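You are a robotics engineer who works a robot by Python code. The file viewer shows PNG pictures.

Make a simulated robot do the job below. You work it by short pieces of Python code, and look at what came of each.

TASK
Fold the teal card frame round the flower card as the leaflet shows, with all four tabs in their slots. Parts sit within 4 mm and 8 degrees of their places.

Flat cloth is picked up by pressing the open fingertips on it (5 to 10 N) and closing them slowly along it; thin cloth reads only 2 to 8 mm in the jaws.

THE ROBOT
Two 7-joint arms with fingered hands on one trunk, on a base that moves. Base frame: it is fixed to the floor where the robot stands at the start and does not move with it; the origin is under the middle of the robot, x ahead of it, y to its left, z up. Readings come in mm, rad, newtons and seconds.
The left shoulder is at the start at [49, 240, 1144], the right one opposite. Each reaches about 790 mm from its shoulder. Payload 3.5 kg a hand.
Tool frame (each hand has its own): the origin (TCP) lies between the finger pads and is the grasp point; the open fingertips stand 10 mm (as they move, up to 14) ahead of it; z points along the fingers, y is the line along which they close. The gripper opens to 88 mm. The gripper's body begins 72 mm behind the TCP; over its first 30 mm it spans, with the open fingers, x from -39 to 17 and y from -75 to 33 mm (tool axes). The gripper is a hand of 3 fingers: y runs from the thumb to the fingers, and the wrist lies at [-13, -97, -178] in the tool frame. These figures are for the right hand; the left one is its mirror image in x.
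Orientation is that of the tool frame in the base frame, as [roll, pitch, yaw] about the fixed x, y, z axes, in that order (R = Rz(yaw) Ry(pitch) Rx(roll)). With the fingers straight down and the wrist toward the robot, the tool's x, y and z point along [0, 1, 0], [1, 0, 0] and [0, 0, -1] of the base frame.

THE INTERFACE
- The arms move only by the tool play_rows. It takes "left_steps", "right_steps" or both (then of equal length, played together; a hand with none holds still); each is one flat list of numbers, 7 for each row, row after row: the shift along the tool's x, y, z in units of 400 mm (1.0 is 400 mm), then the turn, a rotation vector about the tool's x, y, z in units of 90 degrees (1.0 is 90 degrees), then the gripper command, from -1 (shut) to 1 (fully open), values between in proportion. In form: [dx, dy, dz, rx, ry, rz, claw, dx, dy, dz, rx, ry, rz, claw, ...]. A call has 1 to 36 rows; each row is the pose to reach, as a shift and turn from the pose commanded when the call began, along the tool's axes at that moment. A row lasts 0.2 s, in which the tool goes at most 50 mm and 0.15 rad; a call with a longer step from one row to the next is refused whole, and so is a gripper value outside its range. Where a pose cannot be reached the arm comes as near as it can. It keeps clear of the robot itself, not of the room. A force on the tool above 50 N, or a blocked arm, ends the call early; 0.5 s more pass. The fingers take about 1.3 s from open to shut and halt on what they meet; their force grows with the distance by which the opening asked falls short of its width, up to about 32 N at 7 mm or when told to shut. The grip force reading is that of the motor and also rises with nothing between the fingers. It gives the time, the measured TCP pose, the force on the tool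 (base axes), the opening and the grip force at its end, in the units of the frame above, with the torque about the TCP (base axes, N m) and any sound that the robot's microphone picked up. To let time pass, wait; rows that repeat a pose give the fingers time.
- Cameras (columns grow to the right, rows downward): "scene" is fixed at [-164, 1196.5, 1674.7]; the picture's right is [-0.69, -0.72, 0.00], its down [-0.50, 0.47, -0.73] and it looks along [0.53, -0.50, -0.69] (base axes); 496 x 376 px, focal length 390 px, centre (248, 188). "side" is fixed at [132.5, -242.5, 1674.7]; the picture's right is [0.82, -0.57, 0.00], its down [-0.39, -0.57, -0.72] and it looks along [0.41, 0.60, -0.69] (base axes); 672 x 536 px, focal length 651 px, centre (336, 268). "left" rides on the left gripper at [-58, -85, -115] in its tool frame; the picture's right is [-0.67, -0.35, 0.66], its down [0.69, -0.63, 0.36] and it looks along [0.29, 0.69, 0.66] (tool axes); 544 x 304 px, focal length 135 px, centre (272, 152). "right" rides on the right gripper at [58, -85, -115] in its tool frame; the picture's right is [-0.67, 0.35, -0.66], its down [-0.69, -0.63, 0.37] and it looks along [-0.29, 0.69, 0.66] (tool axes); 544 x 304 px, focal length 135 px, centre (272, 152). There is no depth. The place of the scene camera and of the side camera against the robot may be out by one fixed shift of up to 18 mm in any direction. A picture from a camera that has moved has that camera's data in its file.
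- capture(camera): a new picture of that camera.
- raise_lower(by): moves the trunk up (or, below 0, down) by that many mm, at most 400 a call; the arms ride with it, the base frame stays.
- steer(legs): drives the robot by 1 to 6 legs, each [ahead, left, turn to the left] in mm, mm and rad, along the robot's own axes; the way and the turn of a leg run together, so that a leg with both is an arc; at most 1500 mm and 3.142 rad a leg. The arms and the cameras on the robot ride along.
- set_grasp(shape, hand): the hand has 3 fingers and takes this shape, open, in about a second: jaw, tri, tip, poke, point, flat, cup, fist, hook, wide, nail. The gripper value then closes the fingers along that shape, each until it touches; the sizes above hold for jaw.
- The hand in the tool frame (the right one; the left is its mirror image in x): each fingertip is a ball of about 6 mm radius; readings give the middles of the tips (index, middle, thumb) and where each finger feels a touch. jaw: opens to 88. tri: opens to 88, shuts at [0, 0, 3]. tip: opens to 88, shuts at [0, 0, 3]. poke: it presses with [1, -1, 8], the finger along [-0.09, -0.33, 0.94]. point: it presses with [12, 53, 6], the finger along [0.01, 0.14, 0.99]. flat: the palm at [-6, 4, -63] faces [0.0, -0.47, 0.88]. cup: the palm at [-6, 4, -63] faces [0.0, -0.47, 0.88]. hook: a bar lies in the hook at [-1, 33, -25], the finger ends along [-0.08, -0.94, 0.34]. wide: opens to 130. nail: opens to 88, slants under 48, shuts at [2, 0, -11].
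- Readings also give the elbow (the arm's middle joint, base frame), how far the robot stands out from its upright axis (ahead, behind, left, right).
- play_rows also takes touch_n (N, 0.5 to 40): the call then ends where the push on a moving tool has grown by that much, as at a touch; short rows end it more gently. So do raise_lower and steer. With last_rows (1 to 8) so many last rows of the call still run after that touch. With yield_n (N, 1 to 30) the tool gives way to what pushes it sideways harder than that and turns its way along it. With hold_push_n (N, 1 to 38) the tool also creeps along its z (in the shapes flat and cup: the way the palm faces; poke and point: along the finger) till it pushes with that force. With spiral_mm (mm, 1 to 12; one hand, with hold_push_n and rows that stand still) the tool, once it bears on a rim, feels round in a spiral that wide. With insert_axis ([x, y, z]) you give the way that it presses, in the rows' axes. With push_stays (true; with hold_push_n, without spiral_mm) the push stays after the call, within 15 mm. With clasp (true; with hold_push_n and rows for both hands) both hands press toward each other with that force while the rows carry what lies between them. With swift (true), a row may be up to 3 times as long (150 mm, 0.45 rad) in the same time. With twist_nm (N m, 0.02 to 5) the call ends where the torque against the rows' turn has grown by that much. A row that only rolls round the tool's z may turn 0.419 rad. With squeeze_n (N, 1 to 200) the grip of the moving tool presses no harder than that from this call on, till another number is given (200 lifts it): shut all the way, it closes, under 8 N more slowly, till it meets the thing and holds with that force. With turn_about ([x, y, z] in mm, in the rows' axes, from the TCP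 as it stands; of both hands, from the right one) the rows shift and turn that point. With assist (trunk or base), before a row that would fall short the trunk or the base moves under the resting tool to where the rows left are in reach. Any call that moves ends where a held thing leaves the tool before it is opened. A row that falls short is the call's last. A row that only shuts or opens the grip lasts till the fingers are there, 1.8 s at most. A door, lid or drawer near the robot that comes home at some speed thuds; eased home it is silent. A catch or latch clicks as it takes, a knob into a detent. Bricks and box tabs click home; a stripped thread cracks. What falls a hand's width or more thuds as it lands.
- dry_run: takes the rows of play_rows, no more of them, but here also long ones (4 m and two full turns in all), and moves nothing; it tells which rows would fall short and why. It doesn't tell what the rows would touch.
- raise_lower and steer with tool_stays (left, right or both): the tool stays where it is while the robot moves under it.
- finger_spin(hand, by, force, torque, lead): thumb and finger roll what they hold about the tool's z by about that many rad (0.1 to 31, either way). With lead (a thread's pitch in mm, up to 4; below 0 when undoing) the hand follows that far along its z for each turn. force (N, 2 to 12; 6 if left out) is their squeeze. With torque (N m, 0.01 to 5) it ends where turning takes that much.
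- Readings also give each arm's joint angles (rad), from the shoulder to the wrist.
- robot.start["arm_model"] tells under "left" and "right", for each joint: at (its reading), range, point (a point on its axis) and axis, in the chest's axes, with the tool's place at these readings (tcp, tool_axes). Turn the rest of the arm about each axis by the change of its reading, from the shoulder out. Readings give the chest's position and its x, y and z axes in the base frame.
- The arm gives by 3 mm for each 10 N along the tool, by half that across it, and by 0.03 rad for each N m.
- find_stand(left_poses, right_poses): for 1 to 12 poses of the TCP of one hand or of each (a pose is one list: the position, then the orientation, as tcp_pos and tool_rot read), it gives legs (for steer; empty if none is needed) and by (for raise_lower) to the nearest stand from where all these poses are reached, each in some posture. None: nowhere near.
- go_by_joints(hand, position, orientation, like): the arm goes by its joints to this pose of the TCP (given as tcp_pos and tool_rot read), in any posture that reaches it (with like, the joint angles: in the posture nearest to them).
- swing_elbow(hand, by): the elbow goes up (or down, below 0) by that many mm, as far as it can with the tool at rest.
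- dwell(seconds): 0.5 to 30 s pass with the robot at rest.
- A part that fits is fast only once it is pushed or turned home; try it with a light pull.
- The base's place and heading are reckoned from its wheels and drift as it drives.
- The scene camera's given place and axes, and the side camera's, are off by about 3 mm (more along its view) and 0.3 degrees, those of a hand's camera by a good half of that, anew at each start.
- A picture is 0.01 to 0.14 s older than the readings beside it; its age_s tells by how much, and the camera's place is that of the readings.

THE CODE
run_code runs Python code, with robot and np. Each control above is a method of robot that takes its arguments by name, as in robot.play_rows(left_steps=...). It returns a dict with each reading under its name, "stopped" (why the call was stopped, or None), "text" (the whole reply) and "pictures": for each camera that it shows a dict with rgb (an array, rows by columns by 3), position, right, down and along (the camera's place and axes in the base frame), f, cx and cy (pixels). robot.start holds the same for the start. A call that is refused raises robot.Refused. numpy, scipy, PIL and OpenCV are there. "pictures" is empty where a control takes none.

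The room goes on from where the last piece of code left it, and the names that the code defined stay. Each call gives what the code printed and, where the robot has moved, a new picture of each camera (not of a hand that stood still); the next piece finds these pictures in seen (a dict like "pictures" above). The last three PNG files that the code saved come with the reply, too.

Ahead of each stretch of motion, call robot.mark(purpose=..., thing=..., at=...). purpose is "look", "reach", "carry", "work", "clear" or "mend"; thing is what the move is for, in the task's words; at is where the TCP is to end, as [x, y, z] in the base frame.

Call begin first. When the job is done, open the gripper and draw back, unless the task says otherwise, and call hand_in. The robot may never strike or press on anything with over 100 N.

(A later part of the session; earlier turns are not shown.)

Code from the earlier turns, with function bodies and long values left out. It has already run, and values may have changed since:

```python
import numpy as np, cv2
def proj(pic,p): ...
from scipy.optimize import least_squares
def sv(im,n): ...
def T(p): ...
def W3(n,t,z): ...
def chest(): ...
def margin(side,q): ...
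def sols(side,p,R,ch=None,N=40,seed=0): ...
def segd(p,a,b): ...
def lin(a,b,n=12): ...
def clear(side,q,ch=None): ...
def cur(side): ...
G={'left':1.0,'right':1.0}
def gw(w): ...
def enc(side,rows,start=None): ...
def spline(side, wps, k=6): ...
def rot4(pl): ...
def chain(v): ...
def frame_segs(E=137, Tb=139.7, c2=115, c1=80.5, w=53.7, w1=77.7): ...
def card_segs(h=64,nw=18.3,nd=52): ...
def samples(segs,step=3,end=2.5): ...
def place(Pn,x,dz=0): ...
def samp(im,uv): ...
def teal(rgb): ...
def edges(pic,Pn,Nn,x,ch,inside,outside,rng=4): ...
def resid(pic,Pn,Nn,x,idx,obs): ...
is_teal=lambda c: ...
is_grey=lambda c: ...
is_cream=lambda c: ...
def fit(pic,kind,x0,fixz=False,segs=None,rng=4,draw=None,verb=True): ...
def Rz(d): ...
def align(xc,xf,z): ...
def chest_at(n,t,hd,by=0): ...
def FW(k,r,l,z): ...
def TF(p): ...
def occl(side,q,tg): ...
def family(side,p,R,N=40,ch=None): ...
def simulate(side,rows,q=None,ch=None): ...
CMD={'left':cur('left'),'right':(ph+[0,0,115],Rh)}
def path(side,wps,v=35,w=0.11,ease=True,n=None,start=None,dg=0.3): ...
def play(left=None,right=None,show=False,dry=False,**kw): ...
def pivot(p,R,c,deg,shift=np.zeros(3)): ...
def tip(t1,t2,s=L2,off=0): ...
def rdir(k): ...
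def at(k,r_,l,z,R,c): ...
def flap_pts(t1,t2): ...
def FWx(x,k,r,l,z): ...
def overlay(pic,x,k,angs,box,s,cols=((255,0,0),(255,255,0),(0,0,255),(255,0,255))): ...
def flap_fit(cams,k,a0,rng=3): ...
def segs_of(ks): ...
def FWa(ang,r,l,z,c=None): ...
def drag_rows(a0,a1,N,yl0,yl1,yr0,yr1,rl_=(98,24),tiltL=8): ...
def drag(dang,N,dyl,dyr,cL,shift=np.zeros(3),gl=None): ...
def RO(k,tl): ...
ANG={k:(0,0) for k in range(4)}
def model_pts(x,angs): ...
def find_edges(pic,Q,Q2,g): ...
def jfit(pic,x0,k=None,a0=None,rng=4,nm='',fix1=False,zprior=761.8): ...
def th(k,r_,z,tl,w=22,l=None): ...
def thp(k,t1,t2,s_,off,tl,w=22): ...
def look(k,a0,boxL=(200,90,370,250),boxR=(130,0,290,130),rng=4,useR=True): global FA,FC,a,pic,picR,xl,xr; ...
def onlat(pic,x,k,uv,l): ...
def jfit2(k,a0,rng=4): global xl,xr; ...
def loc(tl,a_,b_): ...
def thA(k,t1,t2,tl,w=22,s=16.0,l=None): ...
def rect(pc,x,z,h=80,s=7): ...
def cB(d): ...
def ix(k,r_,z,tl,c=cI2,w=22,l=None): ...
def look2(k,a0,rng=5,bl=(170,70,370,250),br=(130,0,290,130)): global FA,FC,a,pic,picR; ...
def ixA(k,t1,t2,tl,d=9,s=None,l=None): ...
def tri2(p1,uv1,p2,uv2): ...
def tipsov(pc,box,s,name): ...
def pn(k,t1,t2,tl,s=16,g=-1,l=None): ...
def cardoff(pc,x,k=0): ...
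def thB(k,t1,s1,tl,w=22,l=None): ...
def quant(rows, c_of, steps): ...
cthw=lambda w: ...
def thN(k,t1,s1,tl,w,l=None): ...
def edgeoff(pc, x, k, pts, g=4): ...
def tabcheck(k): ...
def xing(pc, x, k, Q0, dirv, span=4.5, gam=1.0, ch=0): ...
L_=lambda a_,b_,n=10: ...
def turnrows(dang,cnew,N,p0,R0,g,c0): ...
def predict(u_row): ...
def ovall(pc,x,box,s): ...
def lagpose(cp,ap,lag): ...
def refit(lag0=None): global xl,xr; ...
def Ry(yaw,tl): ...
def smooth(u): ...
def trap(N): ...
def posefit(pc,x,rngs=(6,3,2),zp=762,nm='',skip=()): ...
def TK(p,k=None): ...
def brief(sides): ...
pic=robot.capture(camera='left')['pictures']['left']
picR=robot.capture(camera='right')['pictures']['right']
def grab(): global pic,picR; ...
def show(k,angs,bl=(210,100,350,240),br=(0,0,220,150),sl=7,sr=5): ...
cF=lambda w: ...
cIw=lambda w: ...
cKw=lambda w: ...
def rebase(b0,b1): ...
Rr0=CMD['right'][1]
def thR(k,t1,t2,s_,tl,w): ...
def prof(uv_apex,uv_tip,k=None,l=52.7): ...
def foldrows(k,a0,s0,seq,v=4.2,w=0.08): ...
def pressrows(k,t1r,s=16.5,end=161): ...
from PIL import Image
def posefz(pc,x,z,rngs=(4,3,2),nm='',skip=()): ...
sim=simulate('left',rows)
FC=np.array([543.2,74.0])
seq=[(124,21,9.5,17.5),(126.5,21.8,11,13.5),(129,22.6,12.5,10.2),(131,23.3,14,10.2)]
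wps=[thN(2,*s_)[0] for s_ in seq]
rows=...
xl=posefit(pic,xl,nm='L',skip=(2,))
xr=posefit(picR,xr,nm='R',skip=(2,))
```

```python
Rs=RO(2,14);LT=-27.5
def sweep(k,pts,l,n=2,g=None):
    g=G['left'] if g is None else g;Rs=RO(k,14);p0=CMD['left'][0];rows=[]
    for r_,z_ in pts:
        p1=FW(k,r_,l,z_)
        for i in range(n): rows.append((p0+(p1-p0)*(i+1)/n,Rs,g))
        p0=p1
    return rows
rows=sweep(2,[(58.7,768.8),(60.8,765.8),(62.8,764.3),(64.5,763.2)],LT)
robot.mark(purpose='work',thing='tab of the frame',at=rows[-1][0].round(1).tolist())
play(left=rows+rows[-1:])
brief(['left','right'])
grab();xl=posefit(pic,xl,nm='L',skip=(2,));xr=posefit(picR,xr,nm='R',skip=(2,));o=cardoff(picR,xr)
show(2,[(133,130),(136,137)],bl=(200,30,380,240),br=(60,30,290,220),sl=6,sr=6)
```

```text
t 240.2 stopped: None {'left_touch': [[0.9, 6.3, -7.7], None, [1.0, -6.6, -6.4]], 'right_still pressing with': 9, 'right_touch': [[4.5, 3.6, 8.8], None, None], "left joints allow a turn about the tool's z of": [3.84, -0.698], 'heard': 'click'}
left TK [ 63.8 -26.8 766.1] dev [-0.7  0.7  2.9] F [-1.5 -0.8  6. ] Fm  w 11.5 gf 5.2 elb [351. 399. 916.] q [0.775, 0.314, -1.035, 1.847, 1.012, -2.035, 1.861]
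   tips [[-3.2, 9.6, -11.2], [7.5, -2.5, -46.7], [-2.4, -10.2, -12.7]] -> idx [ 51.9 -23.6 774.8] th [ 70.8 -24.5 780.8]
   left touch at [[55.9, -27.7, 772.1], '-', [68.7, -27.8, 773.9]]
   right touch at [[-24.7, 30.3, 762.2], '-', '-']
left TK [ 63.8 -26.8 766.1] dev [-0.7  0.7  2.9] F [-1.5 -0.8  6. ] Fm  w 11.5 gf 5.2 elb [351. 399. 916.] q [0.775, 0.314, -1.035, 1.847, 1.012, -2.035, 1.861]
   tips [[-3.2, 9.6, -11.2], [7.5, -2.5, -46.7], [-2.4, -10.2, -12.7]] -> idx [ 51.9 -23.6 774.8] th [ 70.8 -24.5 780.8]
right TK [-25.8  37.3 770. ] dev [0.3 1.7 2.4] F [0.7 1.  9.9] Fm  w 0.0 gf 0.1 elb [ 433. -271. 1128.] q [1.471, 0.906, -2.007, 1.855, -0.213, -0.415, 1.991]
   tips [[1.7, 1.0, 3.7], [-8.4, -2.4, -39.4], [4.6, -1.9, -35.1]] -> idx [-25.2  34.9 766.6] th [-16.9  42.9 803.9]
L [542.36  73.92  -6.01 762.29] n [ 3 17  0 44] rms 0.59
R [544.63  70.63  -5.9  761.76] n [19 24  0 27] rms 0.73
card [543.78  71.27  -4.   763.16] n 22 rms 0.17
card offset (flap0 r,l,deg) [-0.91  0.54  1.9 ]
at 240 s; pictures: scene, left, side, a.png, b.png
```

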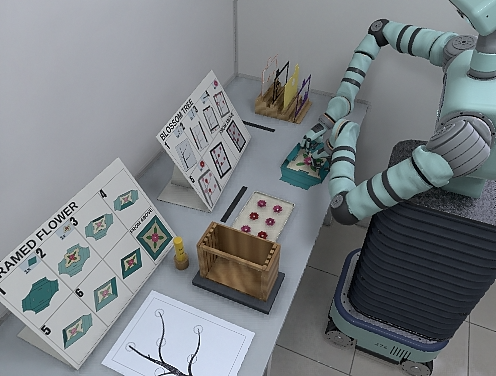

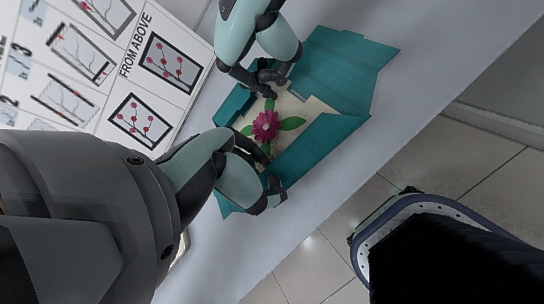

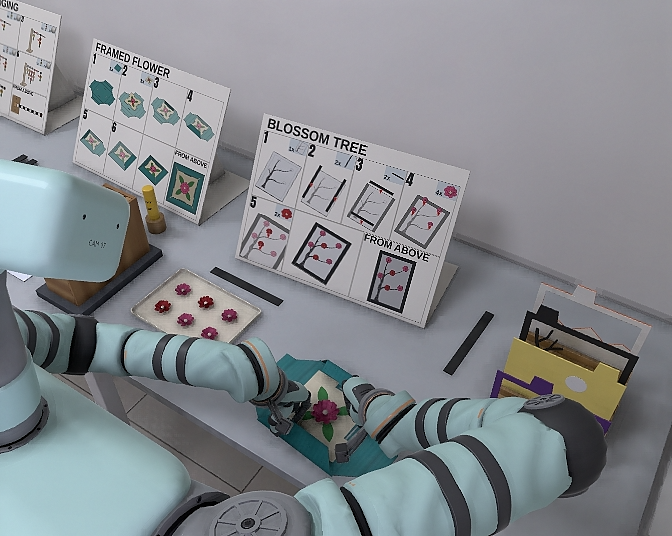

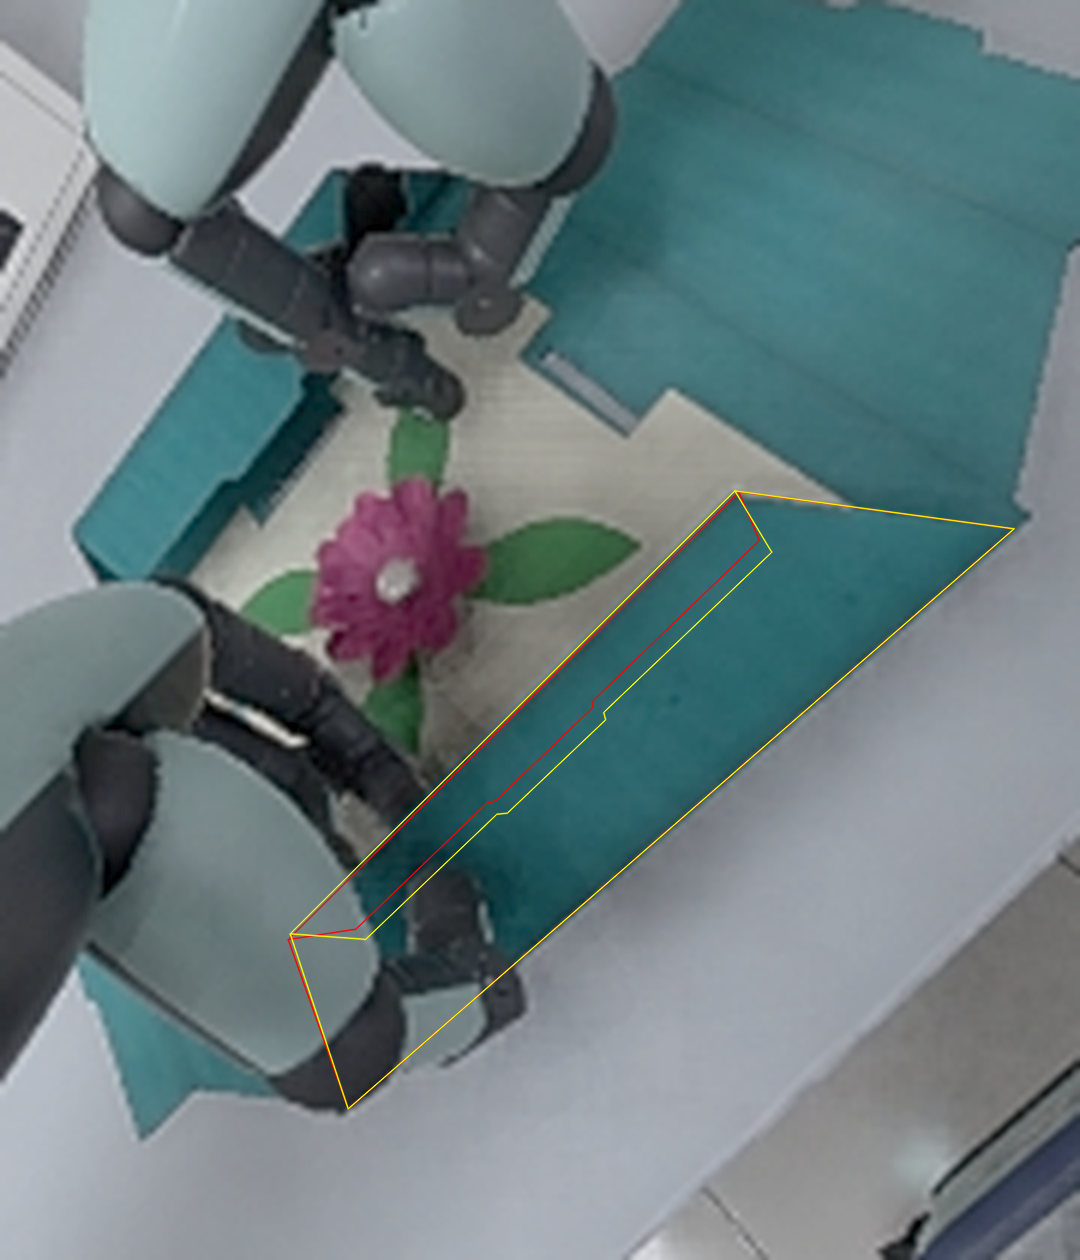

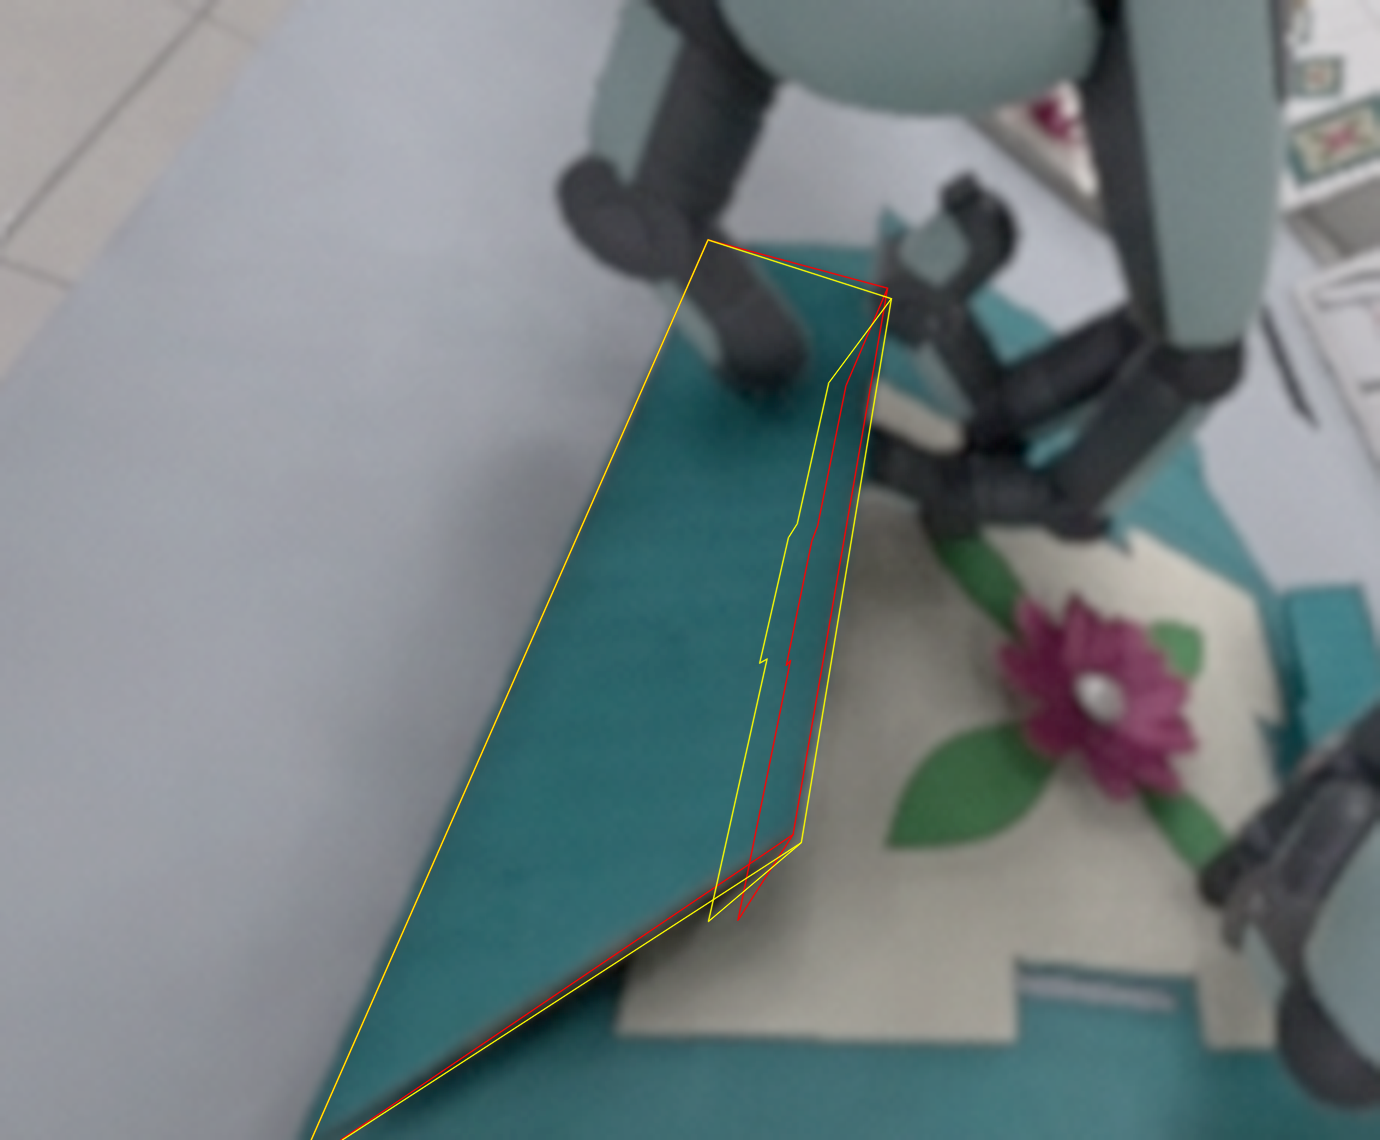

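```python
ANG[2]=(136,137);done=[0,2]
im=Image.fromarray(pic['rgb']).crop((220,10,340,120)).resize((1200,1100),Image.LANCZOS);im.save('l.png')
im=Image.fromarray(picR['rgb']).crop((240,110,380,230)).resize((1400,1200),Image.LANCZOS);im.save('r.png')
ps=robot.capture(camera='side')['pictures']['side']
Image.fromarray(ps['rgb']).crop((300,350,420,480)).resize((1080,1170),Image.LANCZOS).save('s.png')
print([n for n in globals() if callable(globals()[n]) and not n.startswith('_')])
```

```text
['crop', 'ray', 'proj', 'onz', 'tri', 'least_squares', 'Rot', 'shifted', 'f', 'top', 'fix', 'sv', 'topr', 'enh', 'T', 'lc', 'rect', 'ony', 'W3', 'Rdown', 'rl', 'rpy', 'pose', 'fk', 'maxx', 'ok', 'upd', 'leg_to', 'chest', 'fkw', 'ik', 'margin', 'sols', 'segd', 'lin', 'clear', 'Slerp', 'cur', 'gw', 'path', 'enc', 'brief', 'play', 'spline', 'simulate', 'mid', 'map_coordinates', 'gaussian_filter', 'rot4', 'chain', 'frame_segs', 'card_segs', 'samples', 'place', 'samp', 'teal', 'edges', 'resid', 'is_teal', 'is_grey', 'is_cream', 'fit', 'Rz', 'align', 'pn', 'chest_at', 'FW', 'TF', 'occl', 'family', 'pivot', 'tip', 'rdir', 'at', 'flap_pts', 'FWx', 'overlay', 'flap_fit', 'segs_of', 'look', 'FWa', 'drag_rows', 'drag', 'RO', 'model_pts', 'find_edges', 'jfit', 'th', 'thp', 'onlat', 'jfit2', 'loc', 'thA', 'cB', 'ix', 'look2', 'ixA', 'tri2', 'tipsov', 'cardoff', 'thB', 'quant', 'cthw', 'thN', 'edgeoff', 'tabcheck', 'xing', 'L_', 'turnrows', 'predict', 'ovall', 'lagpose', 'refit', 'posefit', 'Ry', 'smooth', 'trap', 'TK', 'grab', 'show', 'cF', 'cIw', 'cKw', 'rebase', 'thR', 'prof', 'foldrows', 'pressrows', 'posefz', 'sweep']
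at 240 s; pictures: l.png, r.png, s.png
```

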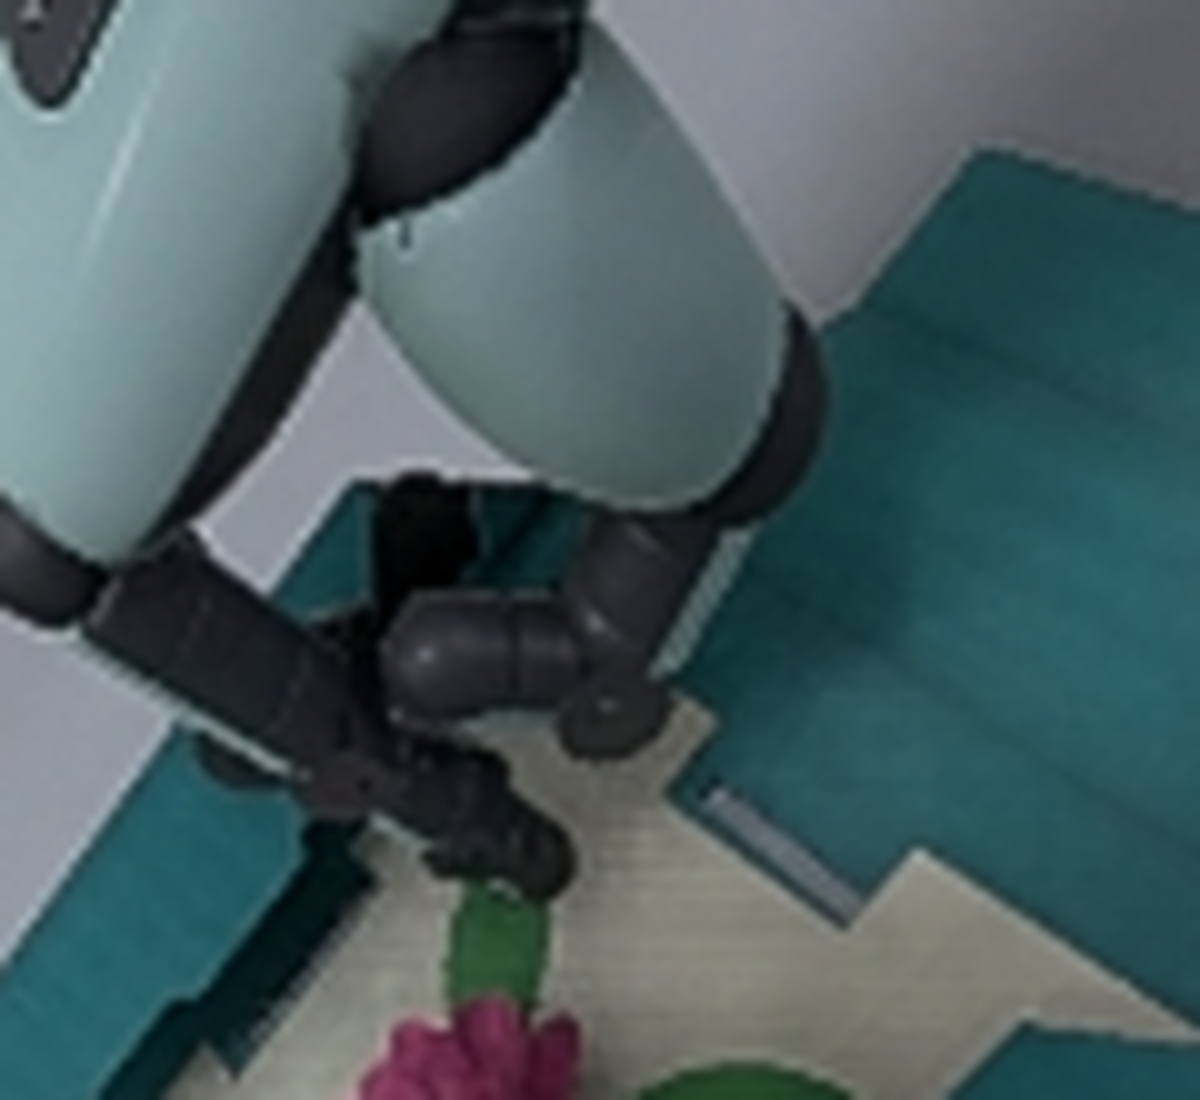

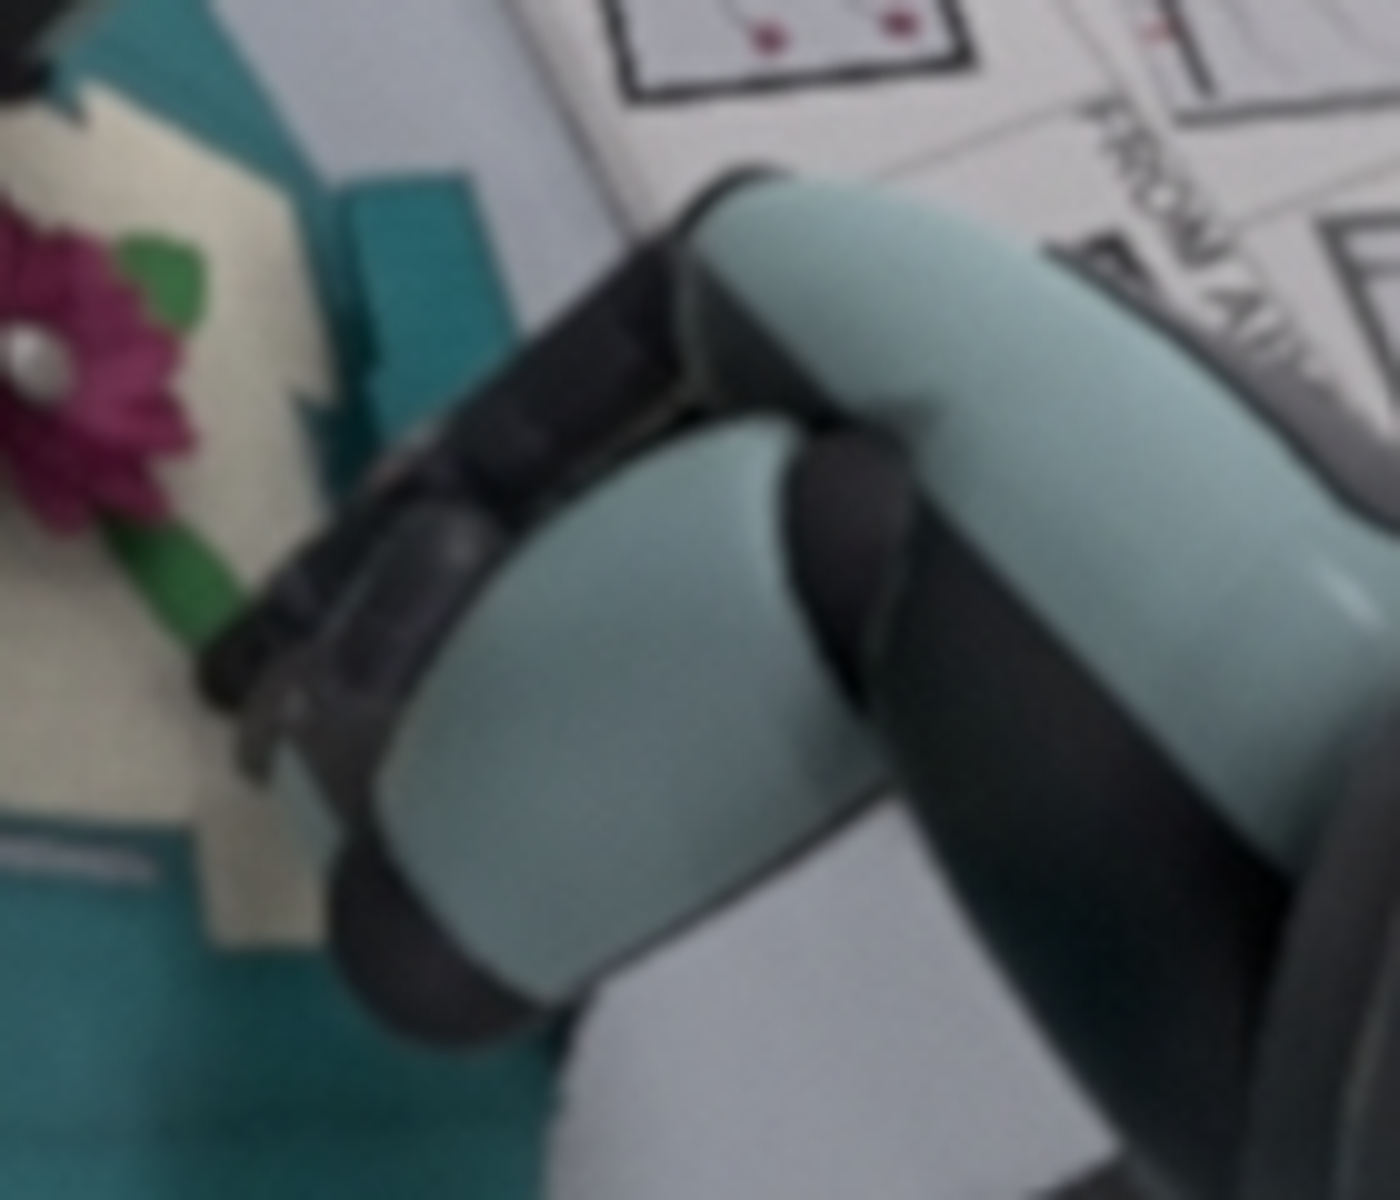

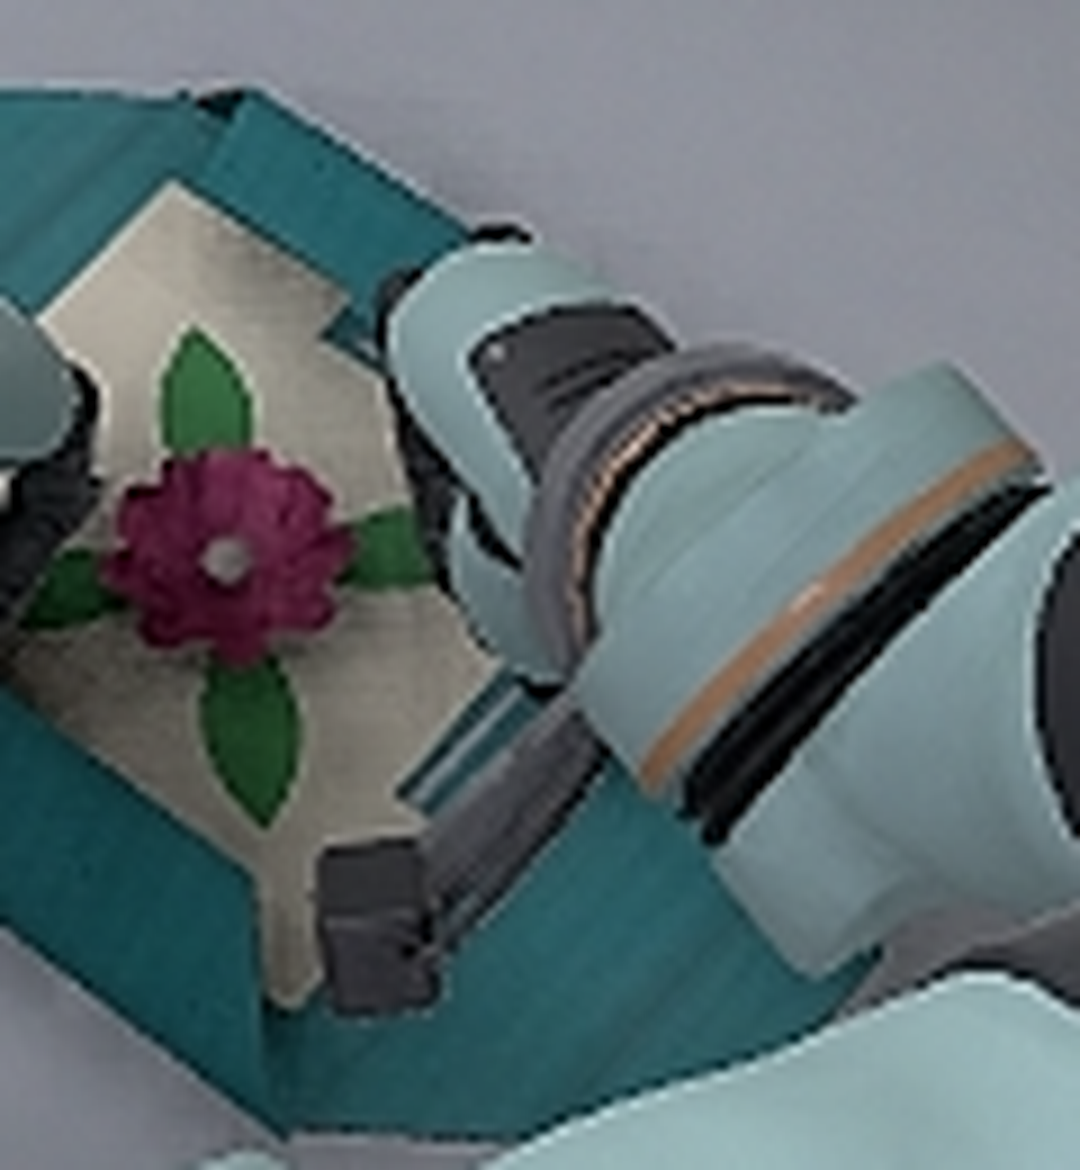

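```python
def tri_(p1,u1,p2,u2):
    def rr(p,u):
        d=np.array(p['along'])*p['f']+np.array(p['right'])*(u[0]-p['cx'])+np.array(p['down'])*(u[1]-p['cy']);return np.array(p['position']),d/np.linalg.norm(d)
    a,da=rr(p1,u1);b,db=rr(p2,u2);s=np.linalg.lstsq(np.stack([da,-db],1),b-a,rcond=None)[0];A_=a+da*s[0];B_=b+db*s[1];return (A_+B_)/2,np.linalg.norm(A_-B_)
p,R=cur('right');F0=W3(FC[0],FC[1],0)
for nm,ul,ur in [('idx tip',(530,855),(240,675)),('thumb tip',(440,650),(440,555)),('thumb IP',(615,660),(320,720)),('IP bump',(612,720),(268,735)),('thumb MCP',(740,430),(440,930))]:
    X,e=tri_(pic,(220+ul[0]/10,10+ul[1]/10),picR,(240+ur[0]/10,110+ur[1]/10))
    print(nm,'table off',(T(X)-np.r_[FC,0]).round(1),'tool',(R.T@(X-p)).round(1),round(e,1))
print(T(p+R[:,1]*100)-T(p),T(p+R[:,2]*100)-T(p));print(Rr0.round(2),CMD['right'][1].round(2))
```

```text
idx tip table off [ 27.5 -37.4 763. ] tool [-3.2  3.7  8. ] 0.5
thumb tip table off [ 12.6 -44.  803.4] tool [  4.6  -1.6 -34.6] 0.2
thumb IP table off [  4.7 -55.7 790.5] tool [  3.9 -18.1 -24.9] 1.0
IP bump table off [  9.8 -52.8 780.6] tool [  1.7 -15.  -14.1] 0.1
thumb MCP table off [ -0.9 -76.8 800.2] tool [ -4.3 -35.8 -38.7] 2.4
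[58.65 78.12 21.39] [ 13.17  16.86 -97.68]
[[-0.98  0.17  0.03]
 [ 0.18  0.96  0.21]
 [ 0.    0.21 -0.98]] [[-0.97  0.24  0.05]
 [ 0.24  0.95  0.2 ]
 [ 0.    0.21 -0.98]]
at 240 s; pictures: none, as the robot has not moved
```

```python
p,R=cur('right');CMD['right']=(p.copy(),CMD['right'][1]);Rr1=CMD['right'][1]
pr1=p+np.array([0,0,22.]);pr2=W3(FC[0]+24,FC[1]-52,803)
Rs=RO(2,14);pl=FW(2,63,LT,766.5)
left=[(CMD['left'][0]+(pl-CMD['left'][0])*u,Rs,G['left'] if u<1 else -1) for u in (.5,1,1,1)]
right=[(p+(pr1-p)*u,Rr1,G['right']) for u in (.15,.5,1)]+[(pr1+(pr2-pr1)*.4,Rr1,G['right'])]
tr=turnrows(-88,(540,74),16,pl,Rs,-1,FC)
left+=tr;right+=[(pr1+(pr2-pr1)*min(1,.75+.25*i),Rr1,G['right']) for i in range(len(tr))]
sim=simulate('left',left);print(max(e for q,e in sim),sim[-1][0].round(2),clear('left',sim[-1][0]))
robot.mark(purpose='work',thing='card frame',at=left[-1][0].round(1).tolist())
play(left=left,right=right,squeeze_n=6)
FC=np.array([540.,74.]);FA=-93.95
brief(['left','right'])
grab()
Image.fromarray(picR['rgb']).resize((1632,912),Image.LANCZOS).save('r.png')
Image.fromarray(pic['rgb']).resize((1632,912),Image.LANCZOS).save('l.png')
```

```text
0.038050248553766285 [ 1.06  0.44 -1.03  1.35  1.66 -1.42 -0.29] [401, 248, 200, 304]
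t 244.5 stopped: None {'left_touch': [[-4.8, 5.5, -6.1], None, [-1.8, -7.9, -5.3]], "left joints allow a turn about the tool's z of": [1.047, -2.443], "right joints allow a turn about the tool's z of": [1.571, -4.887]}
left TK [-22.2 -63.  767.8] dev [-0.1  0.6  1.3] F [ 1.2 -0.2  2.8] Fm  w 9.5 gf 5.1 elb [410. 415. 991.] q [1.052, 0.438, -1.018, 1.374, 1.653, -1.445, -0.271]
   tips [[-2.8, 8.6, -11.4], [7.5, -2.5, -46.7], [-3.4, -11.5, -11.7]] -> idx [-19.7 -51.8 776.8] th [-18.5 -71.2 781.9]
right TK [-27.5  48.3 799.9] dev [ 1.7 -1.  -3.1] F [ 0.4 -0.3 -0.6] Fm  w 0.0 gf 0.1 elb [ 425. -281. 1159.] q [1.553, 0.979, -2.035, 1.929, -0.164, -0.387, 1.96]
   tips [[1.7, -0.6, 2.9], [-8.4, -2.4, -39.4], [4.6, -1.9, -35.1]] -> idx [-26.1  47.4 796.9] th [-18.8  53.8 833.8]
   left touch at [[-17.6, -56.1, 772.4], '-', [-20.2, -69.3, 774.8]]
left TK [ 62.4 -27.6 767.8] dev [-0.6 -0.1  1.3] F [0.2 1.2 2.8] Fm  w 9.5 gf 5.1 elb [410. 415. 991.] q [1.052, 0.438, -1.018, 1.374, 1.653, -1.445, -0.271]
   tips [[-2.8, 8.6, -11.4], [7.5, -2.5, -46.7], [-3.4, -11.5, -11.7]] -> idx [ 51.3 -24.6 776.8] th [ 70.8 -24.2 781.9]
right TK [-49.  -29.  799.9] dev [ 1.   1.7 -3.1] F [ 0.4  0.4 -0.6] Fm  w 0.0 gf 0.1 elb [ 425. -281. 1159.] q [1.553, 0.979, -2.035, 1.929, -0.164, -0.387, 1.96]
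   tips [[1.7, -0.6, 2.9], [-8.4, -2.4, -39.4], [4.6, -1.9, -35.1]] -> idx [-48.  -27.6 796.9] th [-54.2 -20.1 833.8]
at 245 s; pictures: scene, right, left, side, r.png, l.png
```

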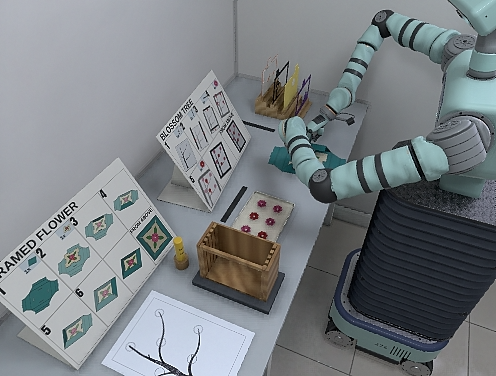

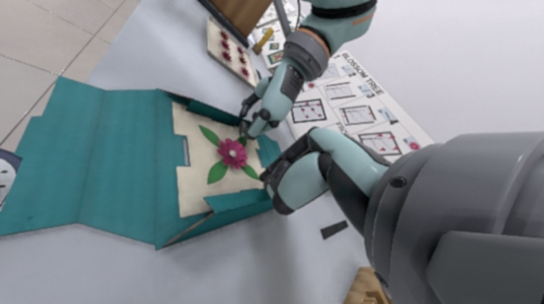

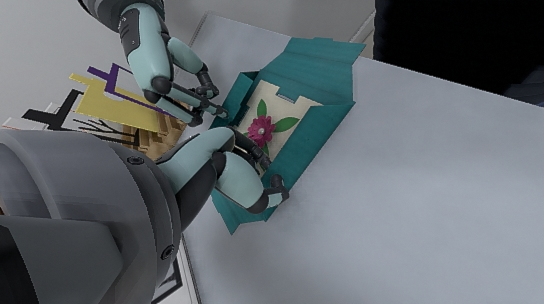

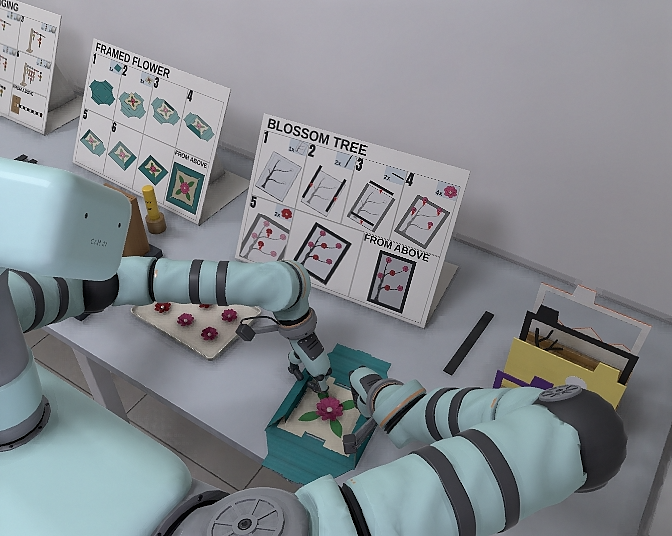

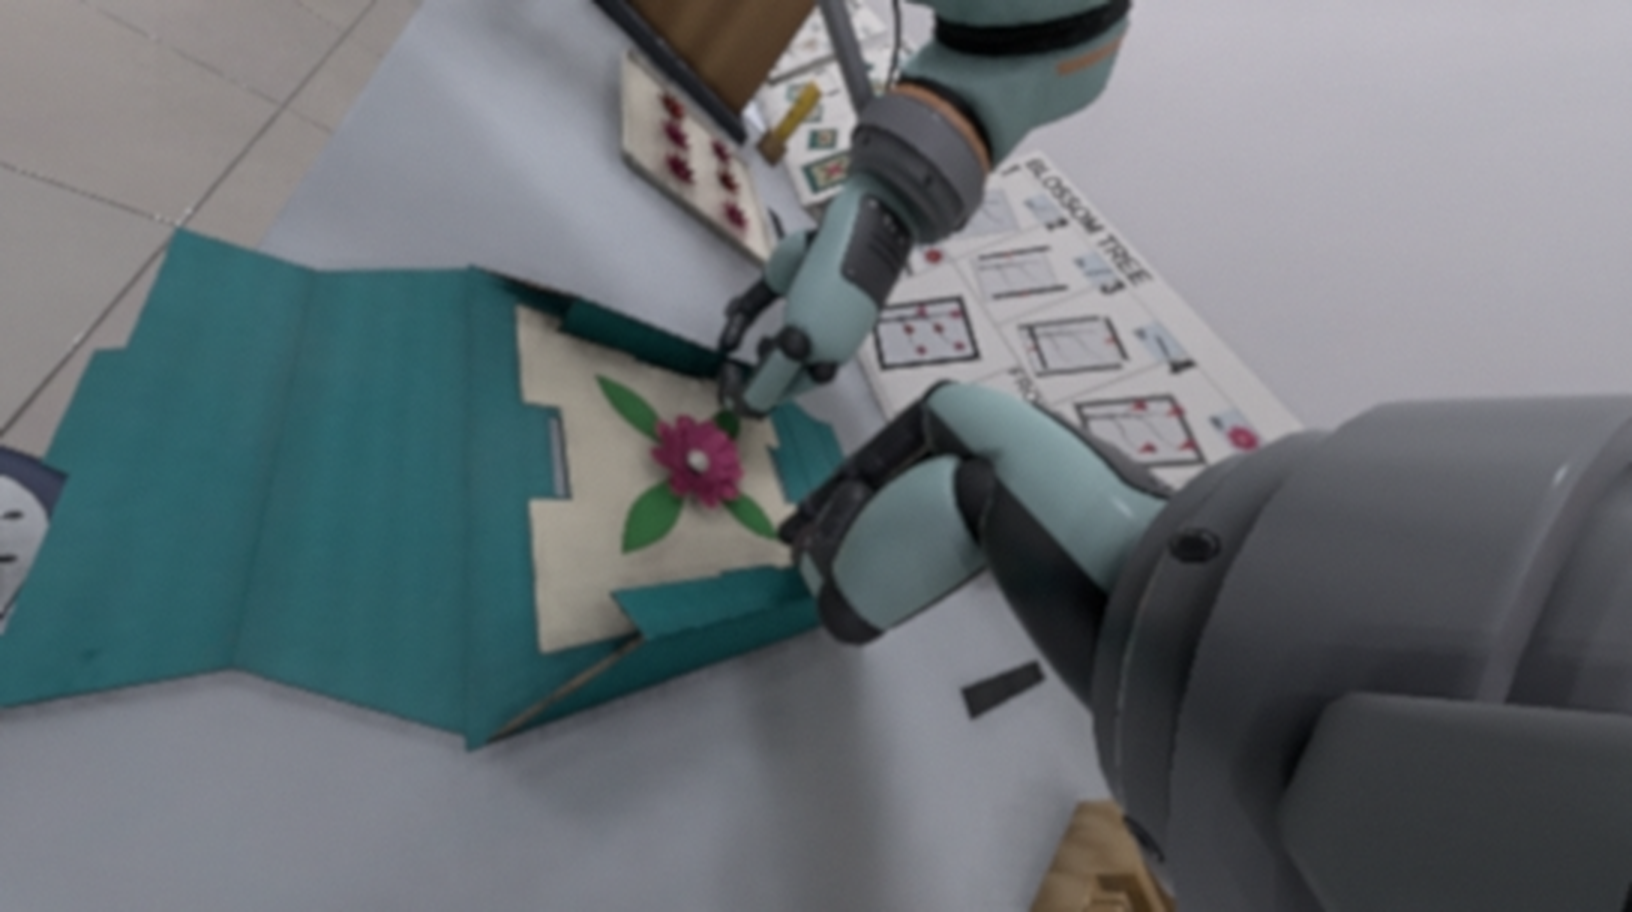

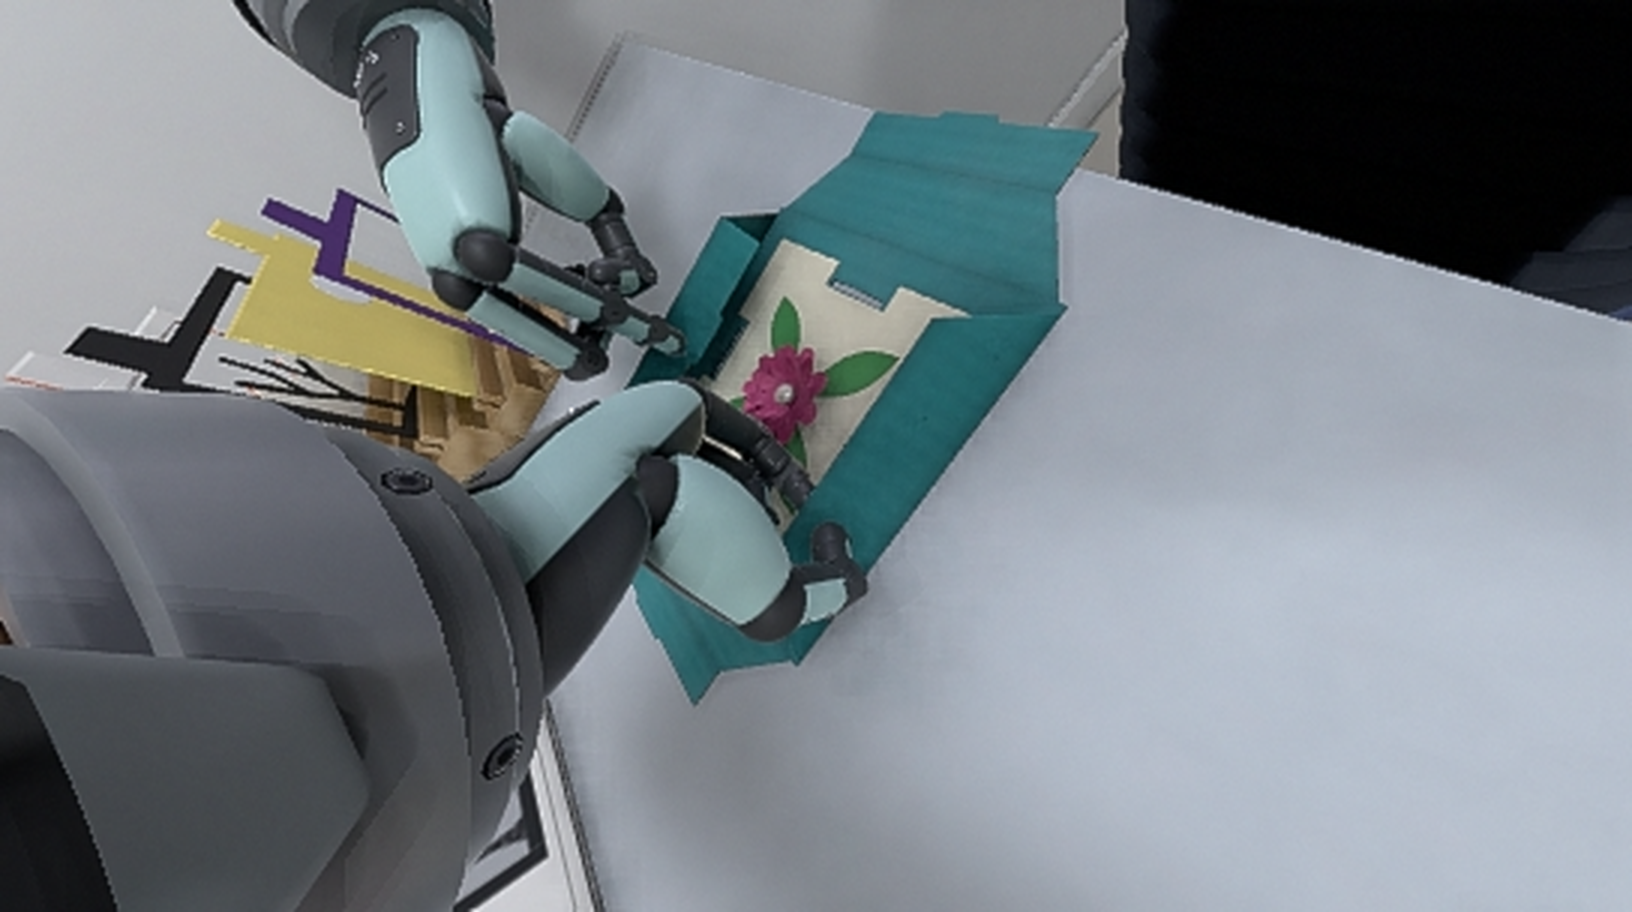

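```python
best=None
for lag in (0,4,8,12):
    pin=T(cur('left')[0])[:2]
    x0=np.r_[lagpose(FC,FA,lag),761.7]
    x=posefit(pic,x0,nm='L%d'%lag,skip=(0,))
xl=x
xr=posefit(picR,xl+[0.5,-2.3,0,0],nm='R',skip=(0,))
sv(ovall(pic,xl,(200,20,380,240),6),'a.png');sv(ovall(picR,xr,(0,60,300,260),5),'b.png')
Image.fromarray(picR['rgb']).crop((150,80,290,255)).resize((1120,1400),Image.LANCZOS).save('c.png')
```

```text
L0 [550.42  70.5  -83.33 764.24] n [ 0 16  9  8] rms 1.76
L4 [551.67  69.16 -82.26 762.1 ] n [ 0 29 19 47] rms 0.21
L8 [551.67  69.16 -82.27 762.1 ] n [ 0 29 19 48] rms 0.21
L12 [551.67  69.16 -82.27 762.1 ] n [ 0 29 19 48] rms 0.21
R [553.24  67.99 -82.52 762.7 ] n [ 0 16 33 28] rms 0.86
at 245 s; pictures: a.png, b.png, c.png
```

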